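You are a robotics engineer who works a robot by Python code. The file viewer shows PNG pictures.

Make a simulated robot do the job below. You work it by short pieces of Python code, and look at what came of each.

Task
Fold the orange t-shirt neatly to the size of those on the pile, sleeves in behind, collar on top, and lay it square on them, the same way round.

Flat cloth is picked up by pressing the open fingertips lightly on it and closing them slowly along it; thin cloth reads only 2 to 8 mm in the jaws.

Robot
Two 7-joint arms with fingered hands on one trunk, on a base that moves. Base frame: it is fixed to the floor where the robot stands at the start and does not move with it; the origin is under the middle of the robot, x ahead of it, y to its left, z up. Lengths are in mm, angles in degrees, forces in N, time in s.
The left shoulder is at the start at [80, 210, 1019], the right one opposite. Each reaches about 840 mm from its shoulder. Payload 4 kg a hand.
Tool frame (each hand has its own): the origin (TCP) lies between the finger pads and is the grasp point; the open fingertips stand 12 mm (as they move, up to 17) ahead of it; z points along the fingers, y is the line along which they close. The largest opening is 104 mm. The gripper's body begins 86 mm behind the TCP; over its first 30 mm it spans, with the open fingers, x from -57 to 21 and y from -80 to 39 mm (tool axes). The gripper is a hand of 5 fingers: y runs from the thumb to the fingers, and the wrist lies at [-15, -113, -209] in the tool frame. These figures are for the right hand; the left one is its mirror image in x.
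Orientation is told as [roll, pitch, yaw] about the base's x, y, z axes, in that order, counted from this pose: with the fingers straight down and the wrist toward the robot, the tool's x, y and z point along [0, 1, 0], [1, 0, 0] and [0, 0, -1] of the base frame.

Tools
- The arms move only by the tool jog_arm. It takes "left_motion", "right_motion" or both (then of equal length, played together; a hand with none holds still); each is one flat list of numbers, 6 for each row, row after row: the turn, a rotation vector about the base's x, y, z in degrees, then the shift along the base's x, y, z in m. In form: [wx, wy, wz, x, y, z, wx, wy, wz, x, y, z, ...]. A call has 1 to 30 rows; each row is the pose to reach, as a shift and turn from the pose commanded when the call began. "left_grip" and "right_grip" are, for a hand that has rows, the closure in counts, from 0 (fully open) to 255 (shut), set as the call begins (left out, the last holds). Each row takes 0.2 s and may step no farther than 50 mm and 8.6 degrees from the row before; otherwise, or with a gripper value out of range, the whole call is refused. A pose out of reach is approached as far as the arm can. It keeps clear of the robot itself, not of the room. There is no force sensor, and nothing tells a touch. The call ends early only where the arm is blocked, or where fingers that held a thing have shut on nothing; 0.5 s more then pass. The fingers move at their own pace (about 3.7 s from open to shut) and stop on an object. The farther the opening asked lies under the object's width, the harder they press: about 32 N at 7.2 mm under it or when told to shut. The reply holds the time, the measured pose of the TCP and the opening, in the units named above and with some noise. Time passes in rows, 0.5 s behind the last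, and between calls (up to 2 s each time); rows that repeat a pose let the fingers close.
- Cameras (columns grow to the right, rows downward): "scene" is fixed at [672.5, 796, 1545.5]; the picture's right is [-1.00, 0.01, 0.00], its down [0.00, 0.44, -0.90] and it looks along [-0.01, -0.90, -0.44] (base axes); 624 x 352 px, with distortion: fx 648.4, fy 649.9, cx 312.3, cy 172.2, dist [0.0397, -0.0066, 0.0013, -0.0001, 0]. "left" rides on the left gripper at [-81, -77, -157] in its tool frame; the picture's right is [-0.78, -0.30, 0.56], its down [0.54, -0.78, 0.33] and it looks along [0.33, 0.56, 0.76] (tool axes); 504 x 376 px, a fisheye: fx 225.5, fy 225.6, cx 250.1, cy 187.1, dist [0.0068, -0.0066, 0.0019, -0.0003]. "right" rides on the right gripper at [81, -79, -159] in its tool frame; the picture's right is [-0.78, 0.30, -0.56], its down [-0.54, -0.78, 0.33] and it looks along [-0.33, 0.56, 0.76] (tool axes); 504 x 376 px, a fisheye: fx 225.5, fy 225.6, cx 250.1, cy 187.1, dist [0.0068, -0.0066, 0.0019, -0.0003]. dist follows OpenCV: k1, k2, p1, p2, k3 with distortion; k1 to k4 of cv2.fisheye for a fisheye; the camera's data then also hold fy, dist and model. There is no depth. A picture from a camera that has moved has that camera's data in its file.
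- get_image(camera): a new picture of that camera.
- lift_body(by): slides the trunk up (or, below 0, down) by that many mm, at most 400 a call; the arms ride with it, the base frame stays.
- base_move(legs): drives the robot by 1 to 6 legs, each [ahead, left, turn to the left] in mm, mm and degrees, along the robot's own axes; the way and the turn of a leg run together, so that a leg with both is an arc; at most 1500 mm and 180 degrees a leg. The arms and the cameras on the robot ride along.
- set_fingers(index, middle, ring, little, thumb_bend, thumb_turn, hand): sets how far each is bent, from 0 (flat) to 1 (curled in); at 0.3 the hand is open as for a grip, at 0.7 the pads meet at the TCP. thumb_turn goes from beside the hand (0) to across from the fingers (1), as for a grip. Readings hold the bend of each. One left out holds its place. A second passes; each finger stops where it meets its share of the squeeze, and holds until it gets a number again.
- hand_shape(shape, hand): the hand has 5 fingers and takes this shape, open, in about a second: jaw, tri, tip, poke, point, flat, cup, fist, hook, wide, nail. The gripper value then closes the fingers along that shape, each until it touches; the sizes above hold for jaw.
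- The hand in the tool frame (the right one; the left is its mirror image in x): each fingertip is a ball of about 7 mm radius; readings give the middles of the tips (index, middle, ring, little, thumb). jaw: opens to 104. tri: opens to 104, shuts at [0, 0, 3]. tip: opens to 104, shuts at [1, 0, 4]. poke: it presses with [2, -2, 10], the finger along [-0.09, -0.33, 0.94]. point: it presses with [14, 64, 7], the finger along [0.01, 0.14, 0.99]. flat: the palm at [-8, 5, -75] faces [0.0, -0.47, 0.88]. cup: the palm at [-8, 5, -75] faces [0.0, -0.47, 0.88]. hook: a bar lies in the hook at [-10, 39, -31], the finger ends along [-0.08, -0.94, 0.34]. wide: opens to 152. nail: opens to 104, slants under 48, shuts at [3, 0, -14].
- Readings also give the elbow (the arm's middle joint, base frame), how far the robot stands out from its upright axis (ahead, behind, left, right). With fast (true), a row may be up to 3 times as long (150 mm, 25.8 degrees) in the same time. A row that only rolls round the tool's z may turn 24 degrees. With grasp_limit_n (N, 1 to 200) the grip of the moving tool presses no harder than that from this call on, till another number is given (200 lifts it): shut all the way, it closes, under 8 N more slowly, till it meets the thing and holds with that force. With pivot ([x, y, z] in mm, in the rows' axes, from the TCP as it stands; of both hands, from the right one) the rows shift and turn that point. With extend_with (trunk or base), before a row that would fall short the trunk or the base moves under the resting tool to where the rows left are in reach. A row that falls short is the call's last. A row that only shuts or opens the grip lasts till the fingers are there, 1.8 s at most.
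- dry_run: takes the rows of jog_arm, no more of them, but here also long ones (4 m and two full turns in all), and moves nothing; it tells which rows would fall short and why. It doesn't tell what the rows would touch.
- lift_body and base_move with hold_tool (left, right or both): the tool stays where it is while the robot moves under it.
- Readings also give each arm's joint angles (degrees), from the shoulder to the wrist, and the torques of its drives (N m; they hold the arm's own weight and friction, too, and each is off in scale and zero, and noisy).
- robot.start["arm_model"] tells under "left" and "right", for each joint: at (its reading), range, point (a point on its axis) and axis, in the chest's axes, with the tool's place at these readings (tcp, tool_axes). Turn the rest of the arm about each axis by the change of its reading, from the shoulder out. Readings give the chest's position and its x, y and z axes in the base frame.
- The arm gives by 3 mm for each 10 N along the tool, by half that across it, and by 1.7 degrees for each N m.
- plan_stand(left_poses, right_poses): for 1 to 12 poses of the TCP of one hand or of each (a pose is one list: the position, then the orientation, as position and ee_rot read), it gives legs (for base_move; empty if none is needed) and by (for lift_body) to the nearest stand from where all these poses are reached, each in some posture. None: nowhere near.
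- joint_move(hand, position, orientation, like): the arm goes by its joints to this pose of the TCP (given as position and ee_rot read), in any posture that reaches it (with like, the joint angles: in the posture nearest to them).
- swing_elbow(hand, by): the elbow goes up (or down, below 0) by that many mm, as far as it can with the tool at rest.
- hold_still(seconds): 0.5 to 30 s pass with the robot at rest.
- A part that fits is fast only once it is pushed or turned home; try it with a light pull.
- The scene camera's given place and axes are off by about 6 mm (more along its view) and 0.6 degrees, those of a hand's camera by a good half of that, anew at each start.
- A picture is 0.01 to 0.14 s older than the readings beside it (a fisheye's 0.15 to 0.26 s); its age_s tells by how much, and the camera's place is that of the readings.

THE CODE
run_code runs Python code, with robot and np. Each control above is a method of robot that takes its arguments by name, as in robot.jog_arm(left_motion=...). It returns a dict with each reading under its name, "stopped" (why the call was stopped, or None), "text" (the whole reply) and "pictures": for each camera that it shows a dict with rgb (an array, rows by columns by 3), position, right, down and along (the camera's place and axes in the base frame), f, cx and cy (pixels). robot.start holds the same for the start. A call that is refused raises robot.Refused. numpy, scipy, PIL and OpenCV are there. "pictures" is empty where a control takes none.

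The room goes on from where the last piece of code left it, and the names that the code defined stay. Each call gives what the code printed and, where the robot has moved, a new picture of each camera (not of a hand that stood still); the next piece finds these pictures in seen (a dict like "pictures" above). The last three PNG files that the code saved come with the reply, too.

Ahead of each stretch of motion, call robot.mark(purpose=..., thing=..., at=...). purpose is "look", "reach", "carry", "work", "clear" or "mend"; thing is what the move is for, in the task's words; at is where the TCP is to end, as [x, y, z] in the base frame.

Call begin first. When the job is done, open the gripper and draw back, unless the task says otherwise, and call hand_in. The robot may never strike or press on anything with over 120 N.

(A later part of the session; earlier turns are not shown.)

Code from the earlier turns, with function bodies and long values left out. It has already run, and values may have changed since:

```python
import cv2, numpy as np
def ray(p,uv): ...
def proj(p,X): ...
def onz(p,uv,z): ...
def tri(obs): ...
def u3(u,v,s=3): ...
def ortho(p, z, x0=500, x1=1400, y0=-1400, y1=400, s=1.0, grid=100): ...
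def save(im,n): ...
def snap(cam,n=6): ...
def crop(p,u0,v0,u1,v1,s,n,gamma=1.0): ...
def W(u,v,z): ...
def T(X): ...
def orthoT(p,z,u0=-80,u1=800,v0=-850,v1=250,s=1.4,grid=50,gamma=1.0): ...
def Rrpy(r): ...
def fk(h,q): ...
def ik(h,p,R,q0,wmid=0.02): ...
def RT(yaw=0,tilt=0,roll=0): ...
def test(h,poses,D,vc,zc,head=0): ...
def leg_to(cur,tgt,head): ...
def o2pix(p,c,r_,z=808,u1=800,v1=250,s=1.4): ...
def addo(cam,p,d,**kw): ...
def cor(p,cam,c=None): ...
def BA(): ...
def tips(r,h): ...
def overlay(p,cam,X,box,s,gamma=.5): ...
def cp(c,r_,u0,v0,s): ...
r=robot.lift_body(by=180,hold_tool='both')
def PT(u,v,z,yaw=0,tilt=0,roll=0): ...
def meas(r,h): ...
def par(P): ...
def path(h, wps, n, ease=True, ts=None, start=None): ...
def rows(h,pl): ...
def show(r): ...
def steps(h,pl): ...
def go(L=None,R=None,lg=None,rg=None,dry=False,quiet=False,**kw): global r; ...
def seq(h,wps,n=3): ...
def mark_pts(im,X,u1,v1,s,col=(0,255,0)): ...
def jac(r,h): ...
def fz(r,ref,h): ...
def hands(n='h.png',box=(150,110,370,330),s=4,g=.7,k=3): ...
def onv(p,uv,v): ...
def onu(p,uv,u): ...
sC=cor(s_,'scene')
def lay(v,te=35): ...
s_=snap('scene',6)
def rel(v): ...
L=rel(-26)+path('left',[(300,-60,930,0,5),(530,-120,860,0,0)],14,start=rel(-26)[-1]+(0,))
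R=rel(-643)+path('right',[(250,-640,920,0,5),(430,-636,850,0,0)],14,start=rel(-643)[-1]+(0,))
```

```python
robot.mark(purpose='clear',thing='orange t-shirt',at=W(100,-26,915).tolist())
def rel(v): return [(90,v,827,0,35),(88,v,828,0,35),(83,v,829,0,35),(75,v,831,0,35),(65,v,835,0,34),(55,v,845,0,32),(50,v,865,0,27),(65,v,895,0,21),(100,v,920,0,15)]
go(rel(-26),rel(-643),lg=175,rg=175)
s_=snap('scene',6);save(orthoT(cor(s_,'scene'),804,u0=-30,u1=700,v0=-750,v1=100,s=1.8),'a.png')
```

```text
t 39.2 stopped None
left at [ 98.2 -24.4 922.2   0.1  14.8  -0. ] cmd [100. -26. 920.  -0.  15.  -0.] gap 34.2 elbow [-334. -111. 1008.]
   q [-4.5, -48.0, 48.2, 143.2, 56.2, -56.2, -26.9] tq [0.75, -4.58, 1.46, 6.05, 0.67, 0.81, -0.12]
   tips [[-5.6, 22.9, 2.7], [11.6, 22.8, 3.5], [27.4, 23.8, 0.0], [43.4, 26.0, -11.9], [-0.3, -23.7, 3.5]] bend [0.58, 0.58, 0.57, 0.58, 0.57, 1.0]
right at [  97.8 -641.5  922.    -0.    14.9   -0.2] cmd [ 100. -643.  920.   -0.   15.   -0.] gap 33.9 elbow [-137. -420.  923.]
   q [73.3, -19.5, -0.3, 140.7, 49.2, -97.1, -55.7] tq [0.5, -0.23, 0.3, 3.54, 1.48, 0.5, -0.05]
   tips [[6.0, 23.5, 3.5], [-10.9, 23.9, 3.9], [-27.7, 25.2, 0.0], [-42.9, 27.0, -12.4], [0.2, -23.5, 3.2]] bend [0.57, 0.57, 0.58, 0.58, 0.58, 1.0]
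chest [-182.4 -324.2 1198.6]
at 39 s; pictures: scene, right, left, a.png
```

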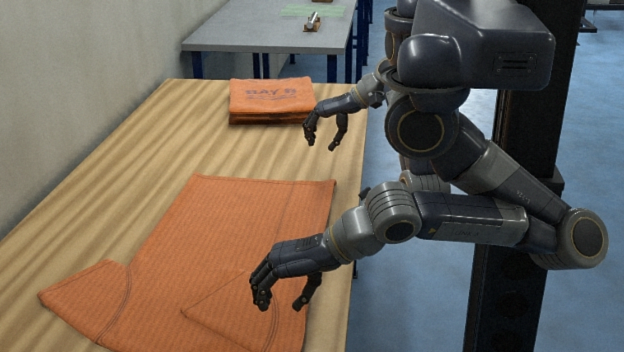

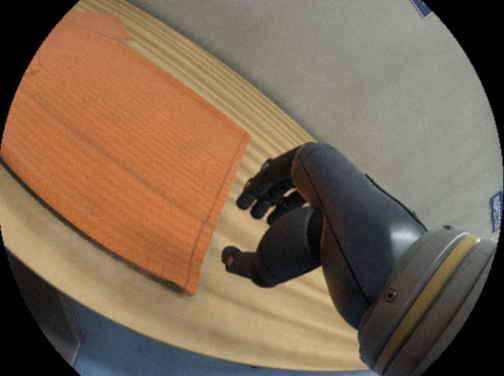

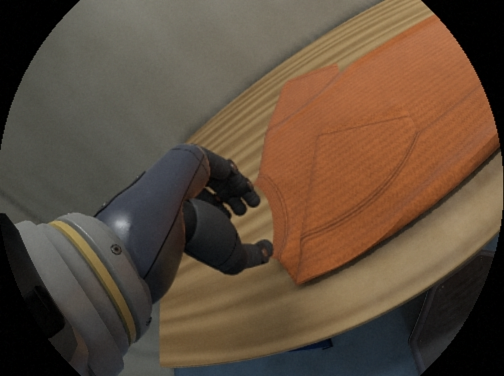

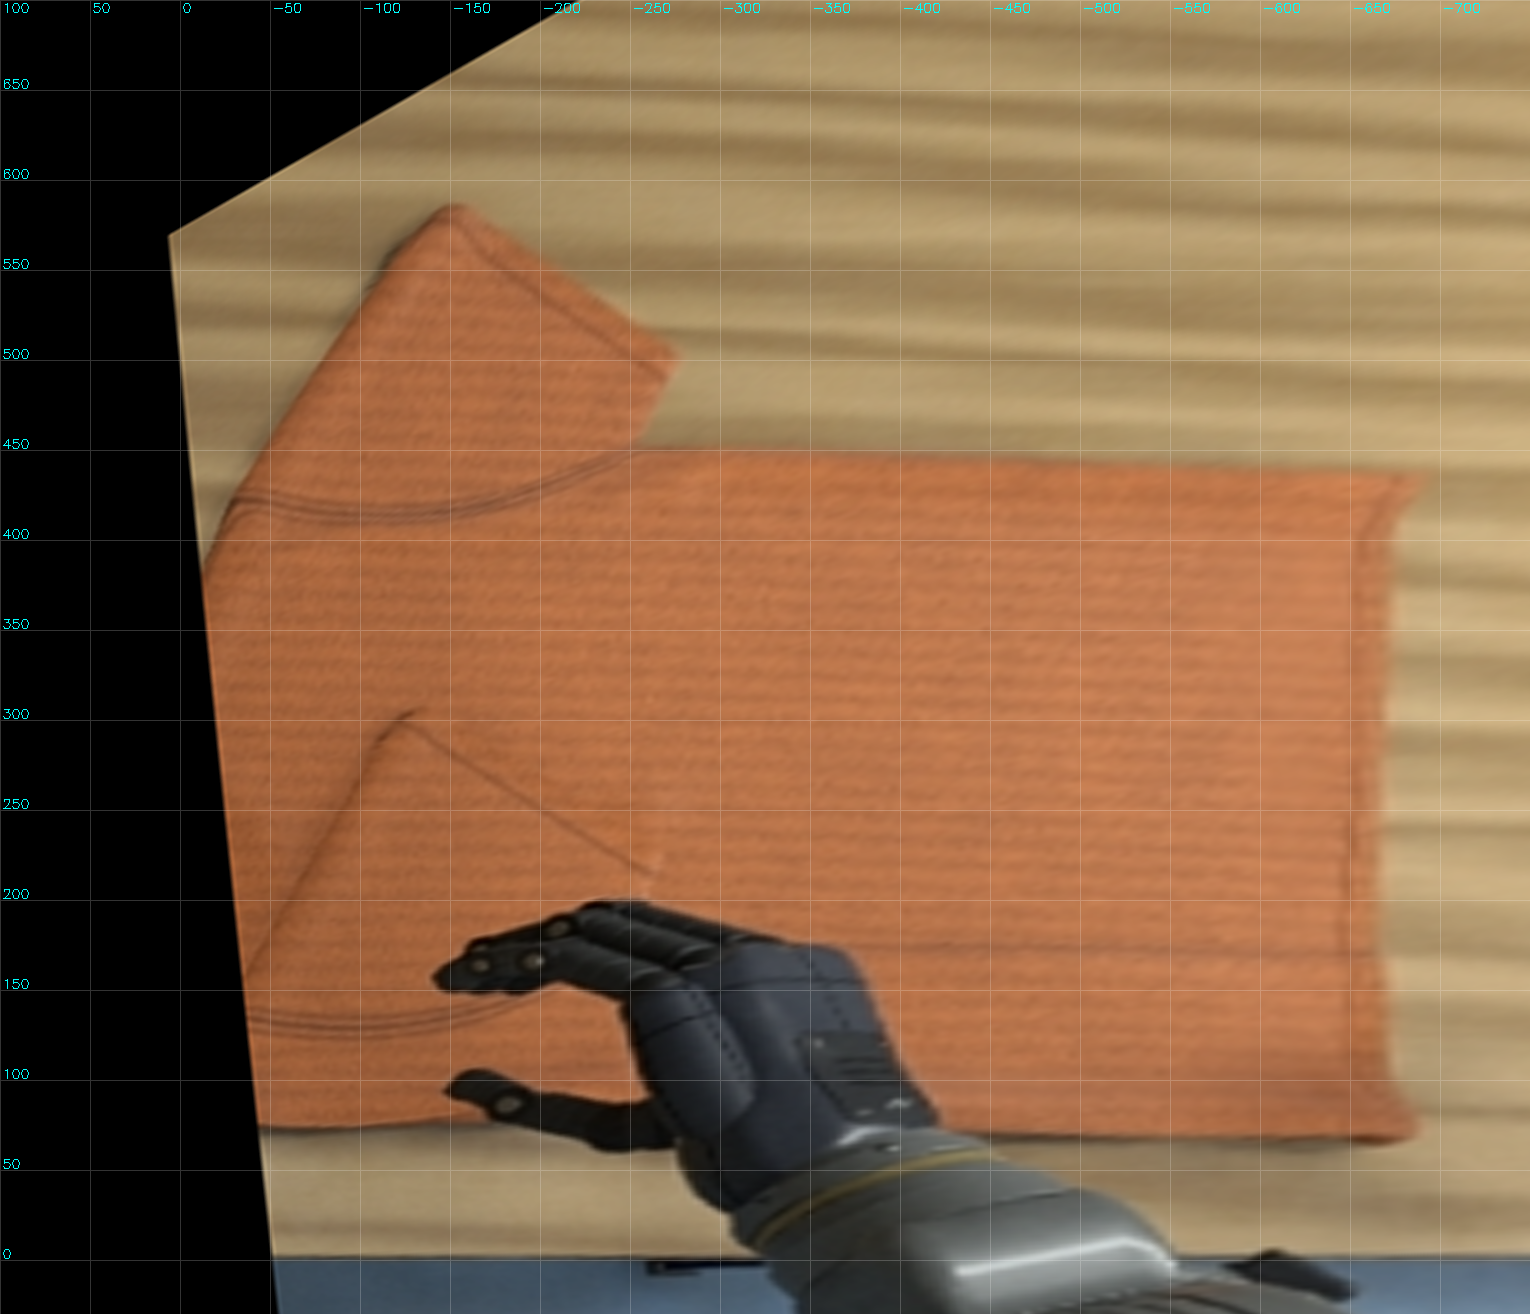

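```python
le4=snap('left',6);ri4=snap('right',6)
save(orthoT(cor(le4,'left'),805,u0=-30,u1=700,v0=-750,v1=100,s=1.8),'a.png');save(orthoT(cor(ri4,'right'),805,u0=-30,u1=700,v0=-750,v1=100,s=1.8),'b.png')
```

```text
at 39 s; pictures: a.png, b.png
```

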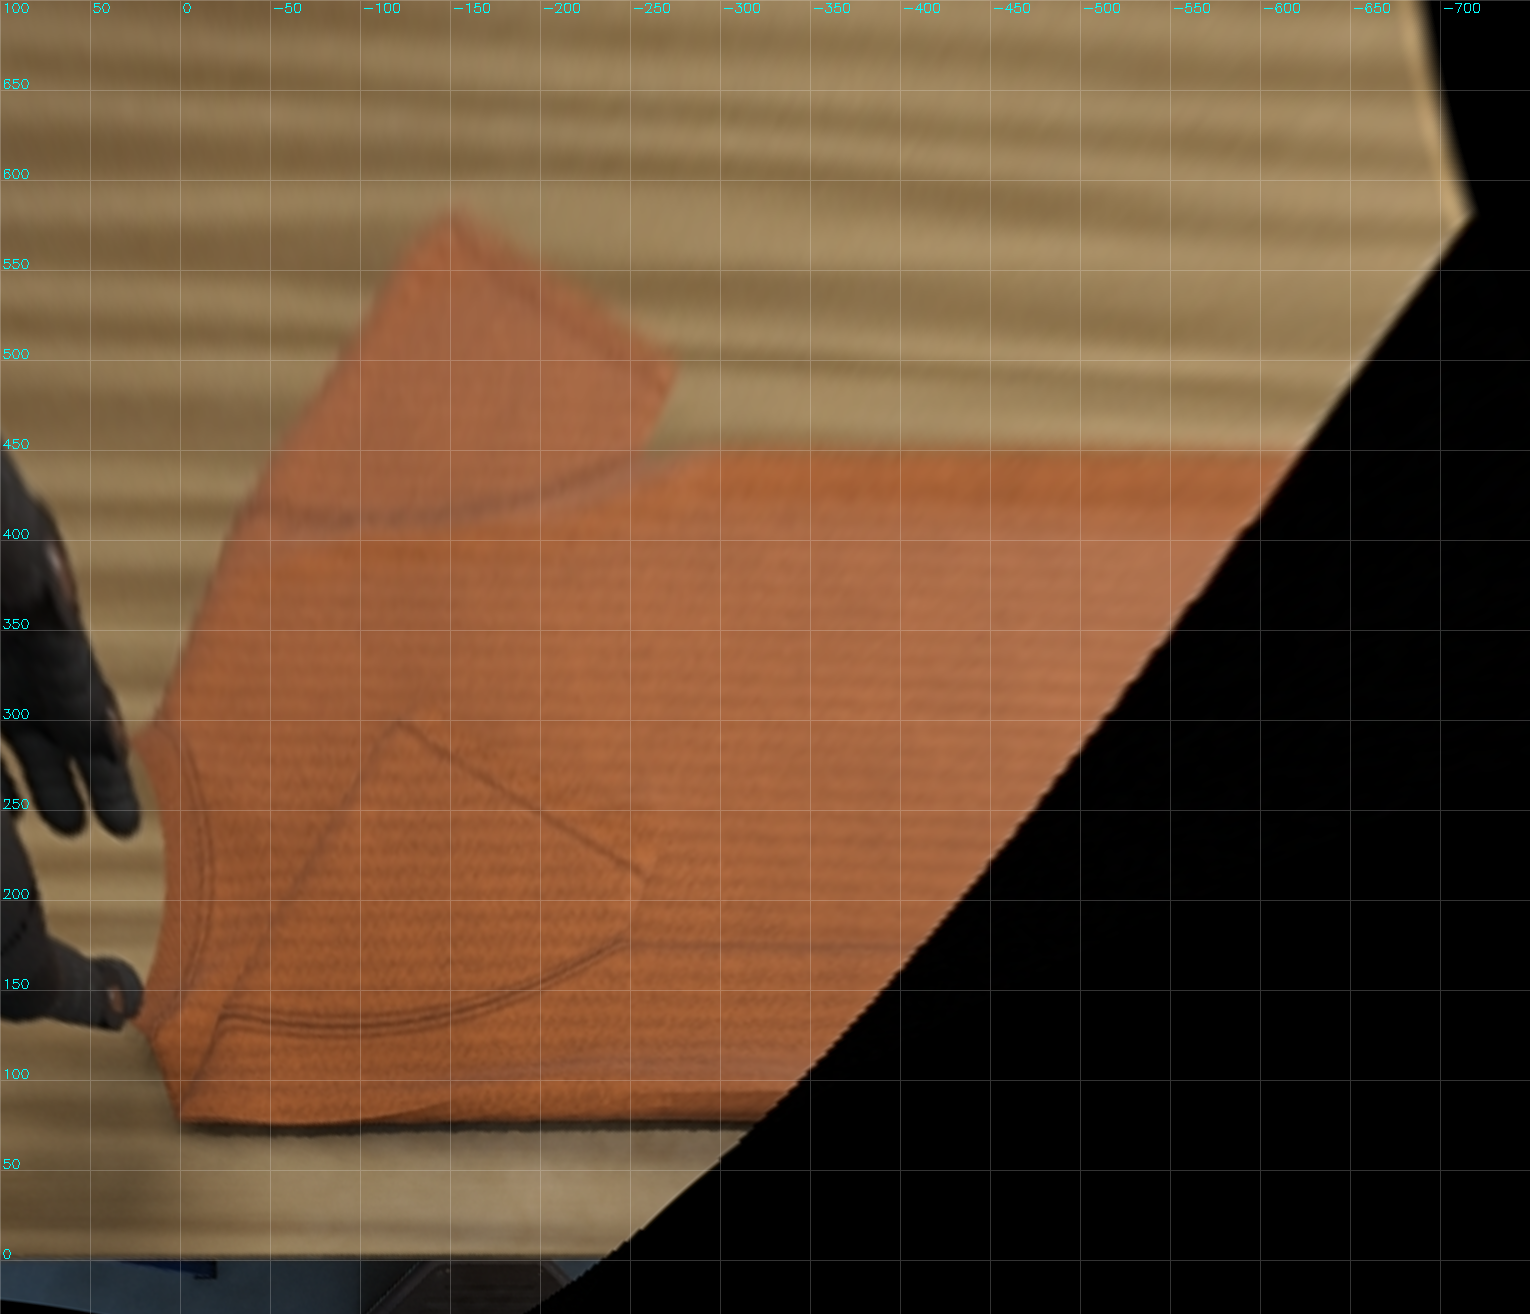

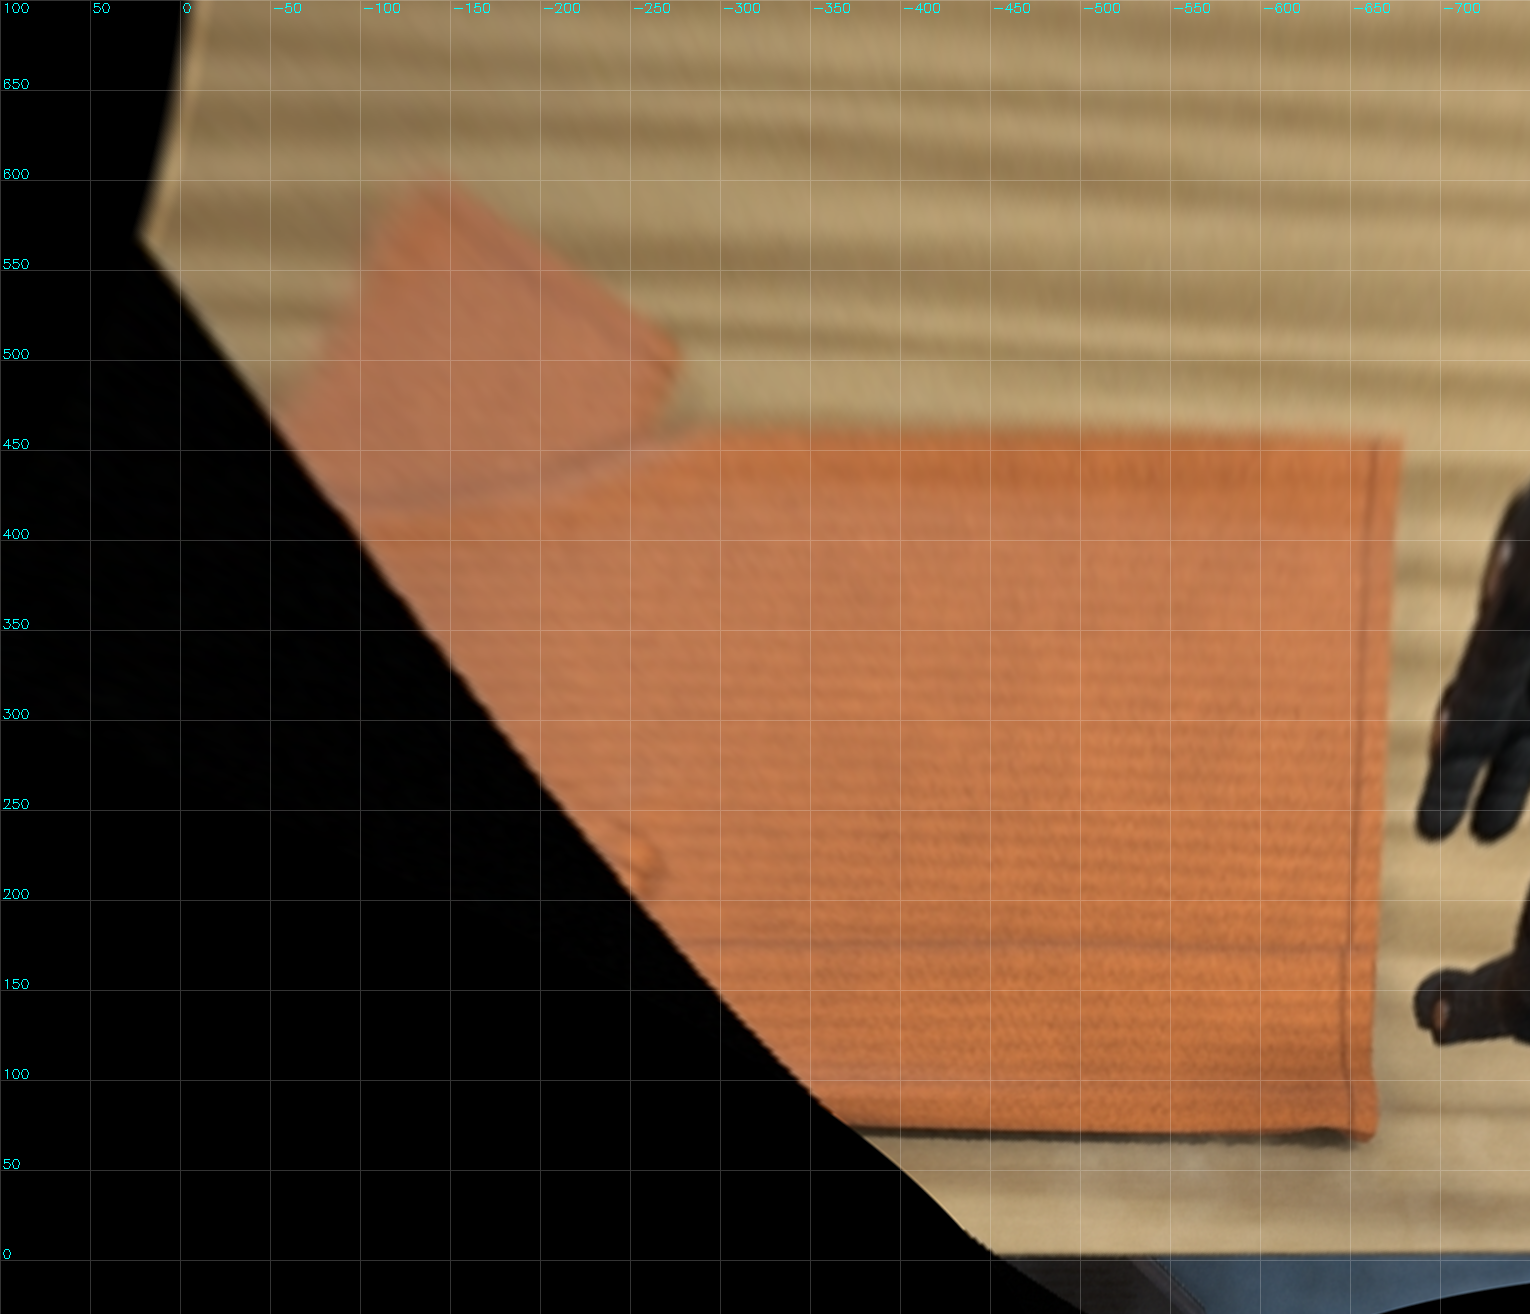

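```python
def arc(u0,u1,v0,v1,z0,z1,h,n,t1=35):
    s=np.arange(1,n+1)/n;g=np.linspace(0,1,401);vel=np.clip(np.minimum(g,1-g)/.2,.25,1);c=np.cumsum(vel);c=(c-c[0])/(c[-1]-c[0]);s=np.interp(s,g,c)
    a=np.pi*s;k=(1-np.cos(a))/2
    return [(u0+(u1-u0)*ki,v0+(v1-v0)*ki,z0+(z1-z0)*si+h*np.sin(ai),0,t1*min(1,si*1.15),0) for ki,si,ai in zip(k,s,a)]
L=path('left',[(330,-95,925,0,7),(530,-150,875,0,0),(567,-155,842,0,0)],17);R=path('right',[(260,-644,915,0,7),(400,-645,870,0,0),(424,-645,842,0,0)],17)
go(L+[(567,-155,810)]+arc(555,146,-155,-155,812,830,170,10),R+[(424,-645,810)]+arc(410,273,-645,-645,812,826,60,10),dry=True)
```

```text
[(np.float64(78.5266927294932), np.float64(4.953846153846155)), (np.float64(32.0), np.float64(4.953846153846155))]
every row is in reach
left fingertips at the last pose, as now bent (base frame): [[769.0, -178.0, 842.0], [771.0, -161.0, 841.0], [772.0, -144.0, 845.0], [768.0, -128.0, 856.0], [731.0, -167.0, 815.0]]
right fingertips at the last pose, as now bent (base frame): [[841.0, -667.0, 839.0], [839.0, -684.0, 838.0], [835.0, -700.0, 841.0], [828.0, -715.0, 852.0], [801.0, -668.0, 811.0]]
at 39 s; pictures: scene
```

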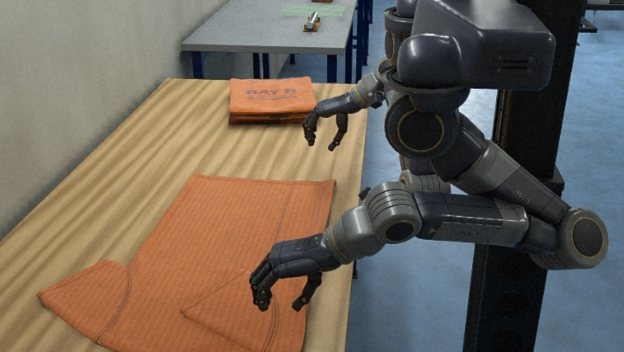

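```python
robot.mark(purpose='reach',thing='orange t-shirt sleeve and hem corner',at=W(562,-155,812).tolist())
L=path('left',[(330,-95,925,0,7),(525,-150,875,0,0),(562,-155,842,0,0)],17);R=path('right',[(260,-644,915,0,7),(400,-645,870,0,0),(424,-645,842,0,0)],17)
go(L,R)
def close_view(z=805,half=130,s=3,g=1.0,n='a.png'):
    ims=[];ps=[]
    for h in ('left','right'):
        p=cor(snap(h,5),h);u,v=par(meas(r,h))[:2].round();ps.append(p)
        ims.append(mark_pts(orthoT(p,z,u0=u-half,u1=u+half,v0=v-half,v1=v+half,s=s,gamma=g),tips(r,h),u+half,v+half,s))
    save(np.hstack(ims),n);return ps
pp=close_view()
```

```text
t 43.8 stopped None
left at [ 560.7 -153.6  843.     0.    -0.1    0. ] cmd [ 562. -155.  842.    0.   -0.    0.] gap 34.2 elbow [ 146. -174. 1040.]
   q [-11.1, 61.2, 31.8, 32.3, -23.5, -52.5, -6.6] tq [-0.75, 16.4, -1.2, 7.09, 0.31, 0.61, -0.09]
   tips [[-5.6, 22.9, 2.7], [11.6, 22.8, 3.5], [27.4, 23.8, 0.0], [43.4, 26.0, -11.9], [-0.3, -23.7, 3.5]] bend [0.58, 0.58, 0.57, 0.58, 0.57, 1.0]
right at [ 422.4 -643.1  842.9    0.     0.1    0.1] cmd [ 424. -645.  842.    0.   -0.    0.] gap 33.9 elbow [  25. -635.  946.]
   q [34.7, 36.0, -28.5, 75.5, 20.9, -70.2, -5.9] tq [-0.1, 13.57, 2.31, 4.71, 0.16, 0.65, 0.03]
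   tips [[6.0, 23.5, 3.5], [-10.9, 23.9, 3.9], [-27.7, 25.2, 0.0], [-42.9, 27.0, -12.4], [0.2, -23.5, 3.2]] bend [0.57, 0.57, 0.58, 0.58, 0.58, 1.0]
chest [-178.3 -325.2 1198.8]
at 44 s; pictures: scene, right, left, a.png
```

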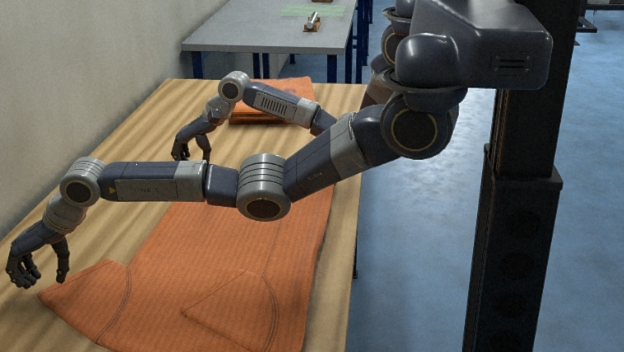

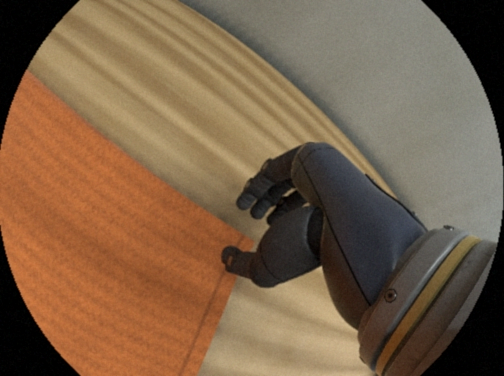

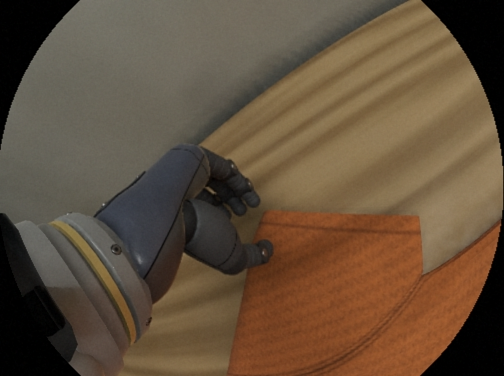

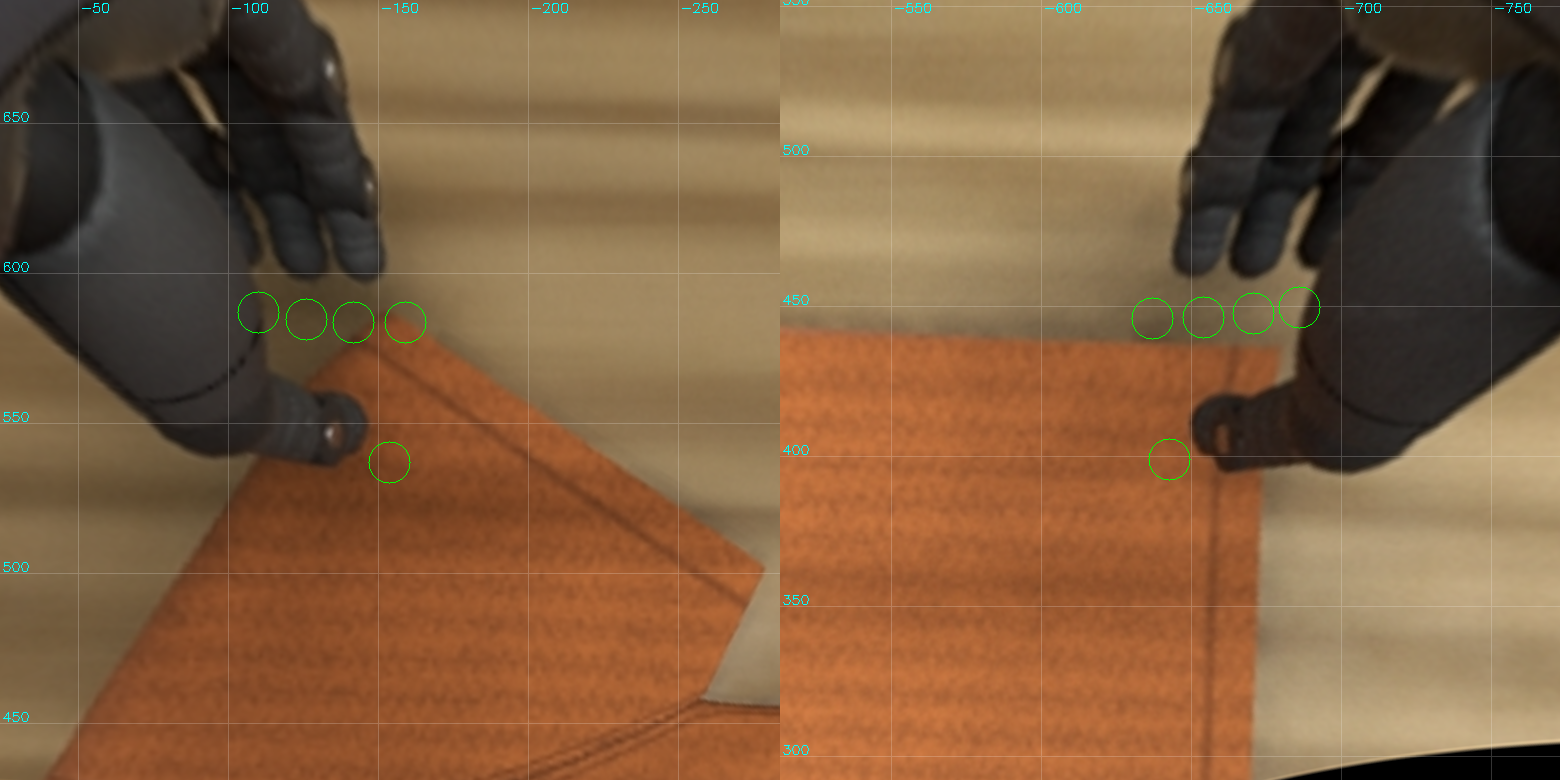

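```python
ref=r
go(path('left',[(566,-155,822),(567,-155,809.5)],6),path('right',[(432,-650,824),(434,-651,809.5)],6),quiet=True)
print([fz(r,ref,h) for h in ('left','right')],r['left_position'][2],r['right_position'][2])
k=np.minimum(np.arange(1,10)/6,1)
go([(567-15*a,-155,809.2) for a in k],[(434-15*a,-651,809.2) for a in k],lg=255,rg=255)
hands()
```

```text
[1.7263655259268373, 1.7019871039446872] 812.9 813.4
t 47.6 stopped None
left at [ 551.6 -153.5  813.6    0.     0.1   -0. ] cmd [ 552.  -155.   809.2    0.    -0.     0. ] gap 0.0 elbow [ 137. -172. 1026.]
   q [-11.2, 58.1, 31.7, 32.0, -22.6, -49.2, -6.5] tq [0.21, 13.31, -0.95, 5.71, 0.06, 0.42, -0.18]
   tips [[-5.7, 4.9, 4.5], [11.2, 1.3, 5.2], [27.3, 0.1, 0.3], [43.0, 2.2, -12.0], [-0.4, -9.9, 3.3]] bend [0.7, 0.71, 0.72, 0.72, 0.7, 1.0]
right at [ 418.  -648.9  813.3    0.     0.2    0.1] cmd [ 419.  -651.   809.2    0.    -0.     0. ] gap 0.0 elbow [  14. -630.  939.]
   q [35.4, 33.5, -28.2, 72.8, 20.8, -65.6, -8.4] tq [-0.17, 10.46, 1.36, 3.89, -0.21, 0.35, -0.08]
   tips [[7.4, 4.0, 4.0], [-9.4, 2.7, 5.1], [-26.9, -0.6, -0.2], [-43.5, 2.2, -13.0], [-1.3, -5.7, 2.7]] bend [0.69, 0.71, 0.72, 0.72, 0.7, 1.0]
chest [-179.6 -325.  1198.8]
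at 48 s; pictures: scene, right, left, h.png
```

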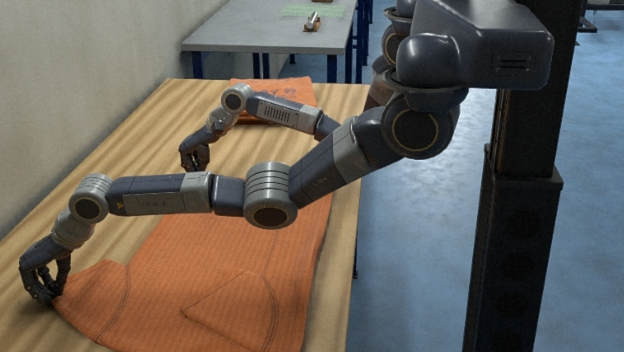

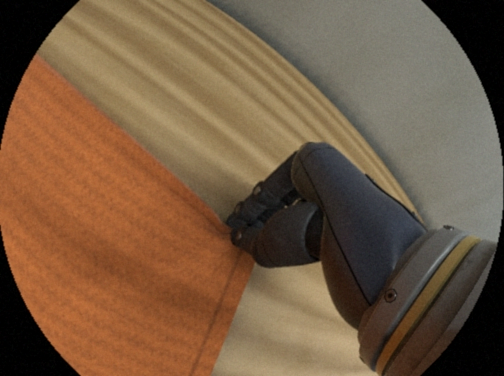

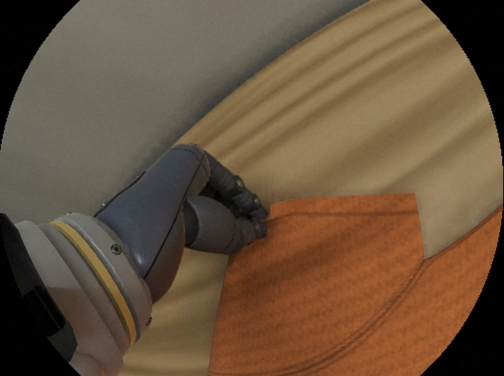

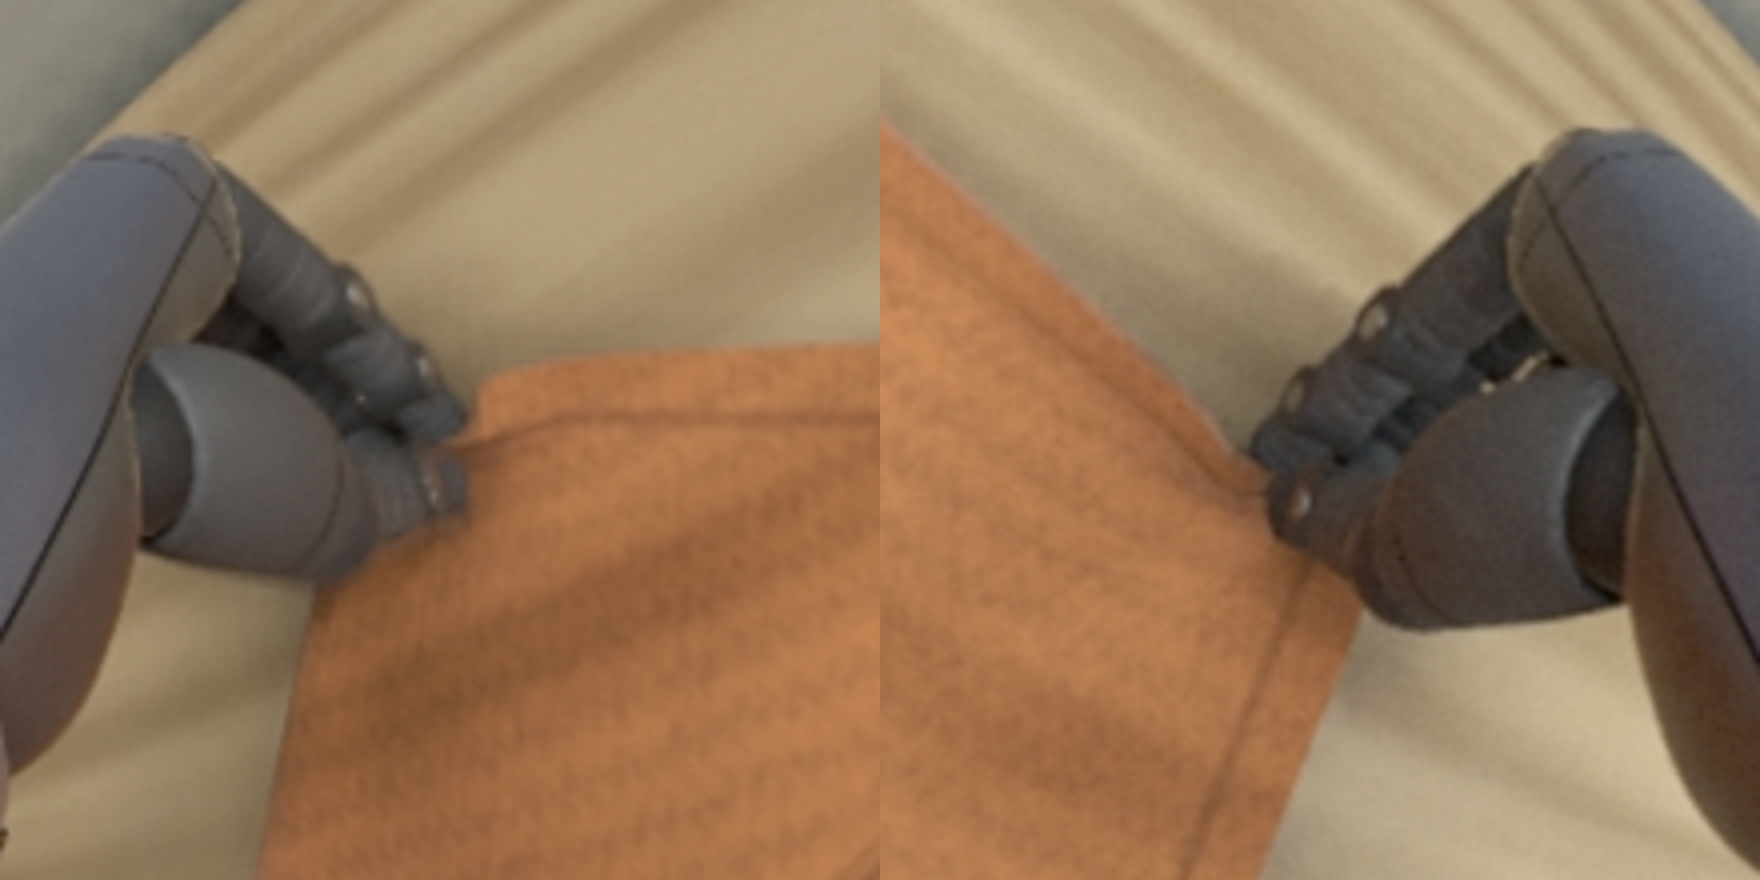

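```python
robot.mark(purpose='work',thing='orange t-shirt sleeve',at=W(146,-155,830).tolist())
go(path('left',[(550,-155,825,0,1),(543,-155,855,0,3)],5),path('right',[(418,-651,820,0,1),(414,-651,838,0,3)],5))
hands()
```

```text
t 49.7 stopped None
left at [ 541.4 -154.   855.9    0.     2.9   -0. ] cmd [ 543. -155.  855.   -0.    3.    0.] gap 0.0 elbow [ 122. -190. 1013.]
   q [-15.9, 55.0, 34.1, 46.8, -21.1, -56.2, -9.9] tq [0.48, 16.21, -2.38, 7.27, 0.21, 0.69, -0.12]
   tips [[-7.6, 6.8, 5.8], [11.7, 2.1, 4.9], [27.3, 0.1, 0.3], [43.0, 2.2, -12.0], [-0.9, -4.6, 3.2]] bend [0.68, 0.71, 0.72, 0.72, 0.7, 1.0]
right at [ 412.4 -649.3  840.     0.     2.9    0.1] cmd [ 414. -651.  838.   -0.    3.    0.] gap 0.0 elbow [   7. -628.  935.]
   q [36.8, 32.1, -27.6, 79.2, 20.7, -68.0, -8.5] tq [-0.03, 12.97, 1.87, 4.8, 0.2, 0.61, -0.04]
   tips [[7.4, 4.0, 4.0], [-10.5, 2.8, 4.6], [-26.9, -0.6, -0.2], [-43.5, 2.2, -13.0], [-1.3, -5.7, 2.7]] bend [0.7, 0.71, 0.72, 0.72, 0.7, 1.0]
chest [-178.6 -325.1 1198.6]
at 51 s; pictures: scene, right, left, h.png
```

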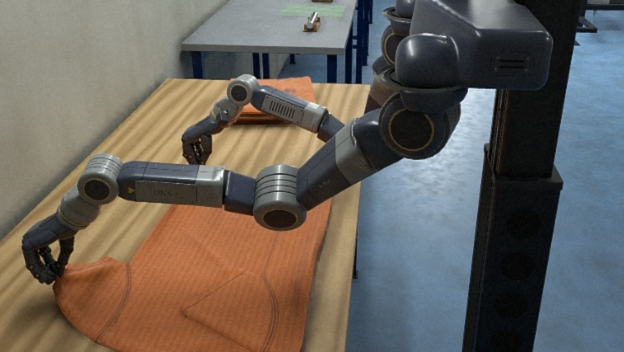

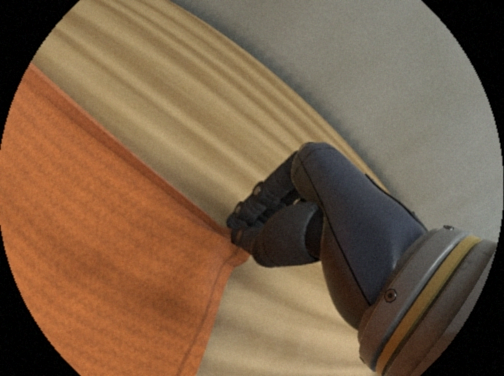

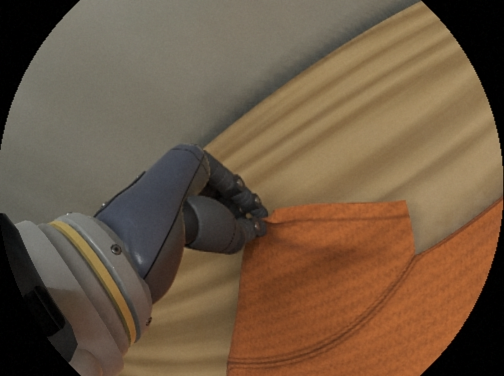

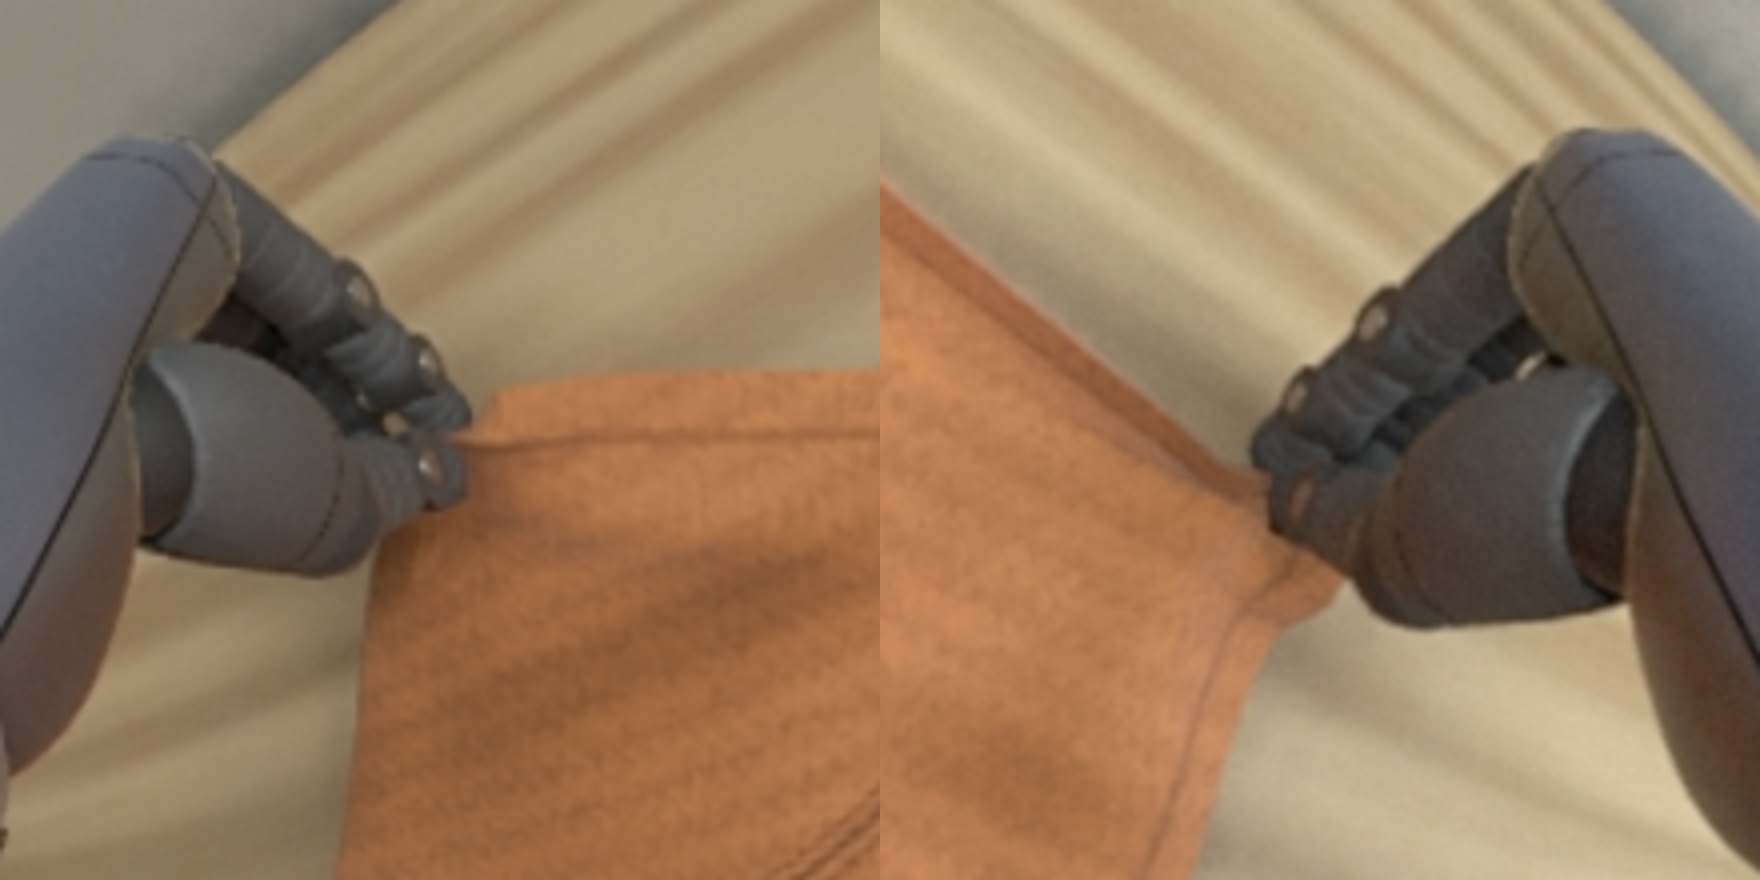

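```python
a=np.radians([20,38,60,90,120,142,158,170])
L=path('left',[(350+196*np.cos(t),-155+3*t/np.pi,812+168*np.sin(t)+3*t/np.pi,0,33*t/np.pi) for t in a],18,ts=np.r_[0,(a-np.radians(12))/np.radians(158)])
R=path('right',[(344+72*np.cos(t),-651+2*t/np.pi,820+55*np.sin(t),0,33*t/np.pi) for t in a],18,ts=np.r_[0,(a-np.radians(12))/np.radians(158)])
print(steps('left',L),L[-1],R[-1])
go(L,R)
s_=snap('scene',6);save(orthoT(cor(s_,'scene'),808,u0=-30,u1=500,v0=-750,v1=100,s=1.8),'a.png')
```

```text
(np.float64(37.8528641179757), np.float64(2.100878161275315)) [ 157.  -152.2  844.     0.    31.2    0. ] [ 273.1 -649.1  829.6    0.    31.2    0. ]
t 58.2 stopped None
left at [ 156.2 -150.1  845.8    0.    31.2    0.2] cmd [ 157.  -152.2  844.     0.    31.2   -0. ] gap 0.0 elbow [-333.  -51. 1018.]
   q [-15.2, -49.2, -1.8, 125.4, -62.6, -18.1, 66.3] tq [0.29, -3.67, 0.52, 7.9, -0.41, 0.47, -0.04]
   tips [[-7.6, 6.8, 5.8], [11.7, 2.1, 4.9], [27.3, 0.1, 0.3], [42.2, 1.1, -11.8], [-0.9, -4.4, 2.8]] bend [0.67, 0.71, 0.72, 0.72, 0.7, 1.0]
right at [ 271.4 -647.9  830.9   -0.3   30.9    0.2] cmd [ 273.1 -649.1  829.6    0.    31.2   -0. ] gap 0.0 elbow [-155. -462.  912.]
   q [57.9, -13.6, -16.6, 106.9, 52.0, -48.5, -62.7] tq [-0.48, 3.58, -0.52, 5.38, 1.17, 0.51, 0.02]
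   tips [[7.2, 2.4, 4.4], [-10.5, 2.8, 4.6], [-26.9, -0.6, -0.2], [-43.5, 2.2, -13.0], [-2.9, -4.3, 2.1]] bend [0.7, 0.71, 0.72, 0.72, 0.7, 1.0]
chest [-181.4 -324.5 1199.1]
at 58 s; pictures: scene, right, left, a.png
```

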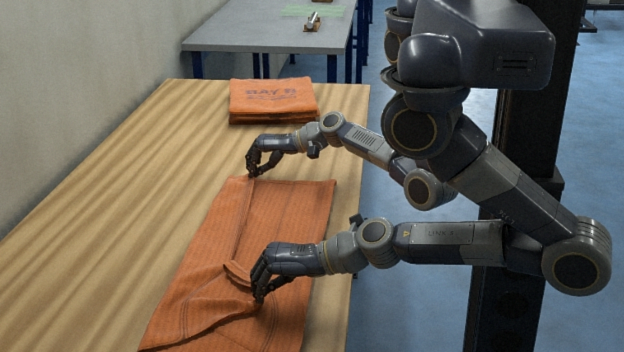

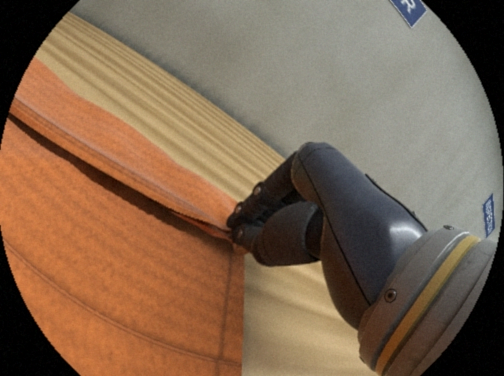

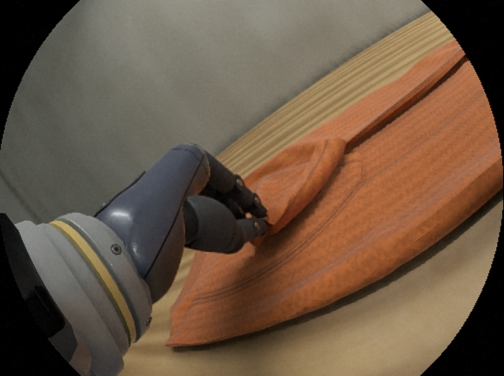

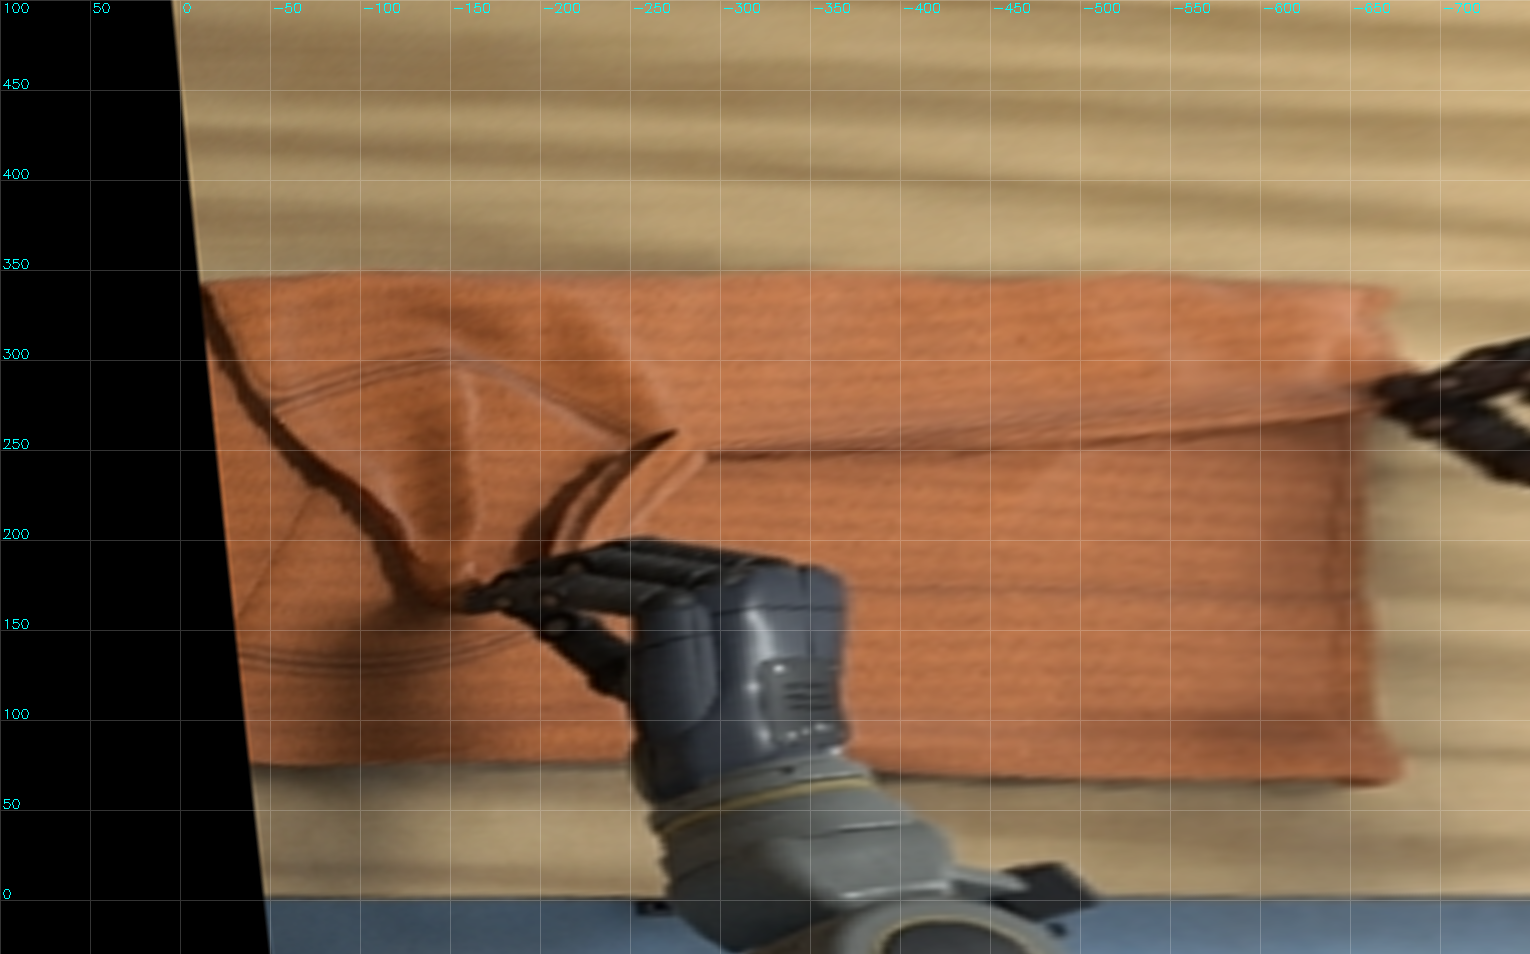

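```python
crop(s_,125,160,345,352,6,'a.png',.8)
l_=snap('left',5);crop(l_,150,20,504,376,4,'b.png',.8)
r_=snap('right',5);crop(r_,0,20,354,376,4,'c.png',.8)
```

```text
at 58 s; pictures: a.png, b.png, c.png
```

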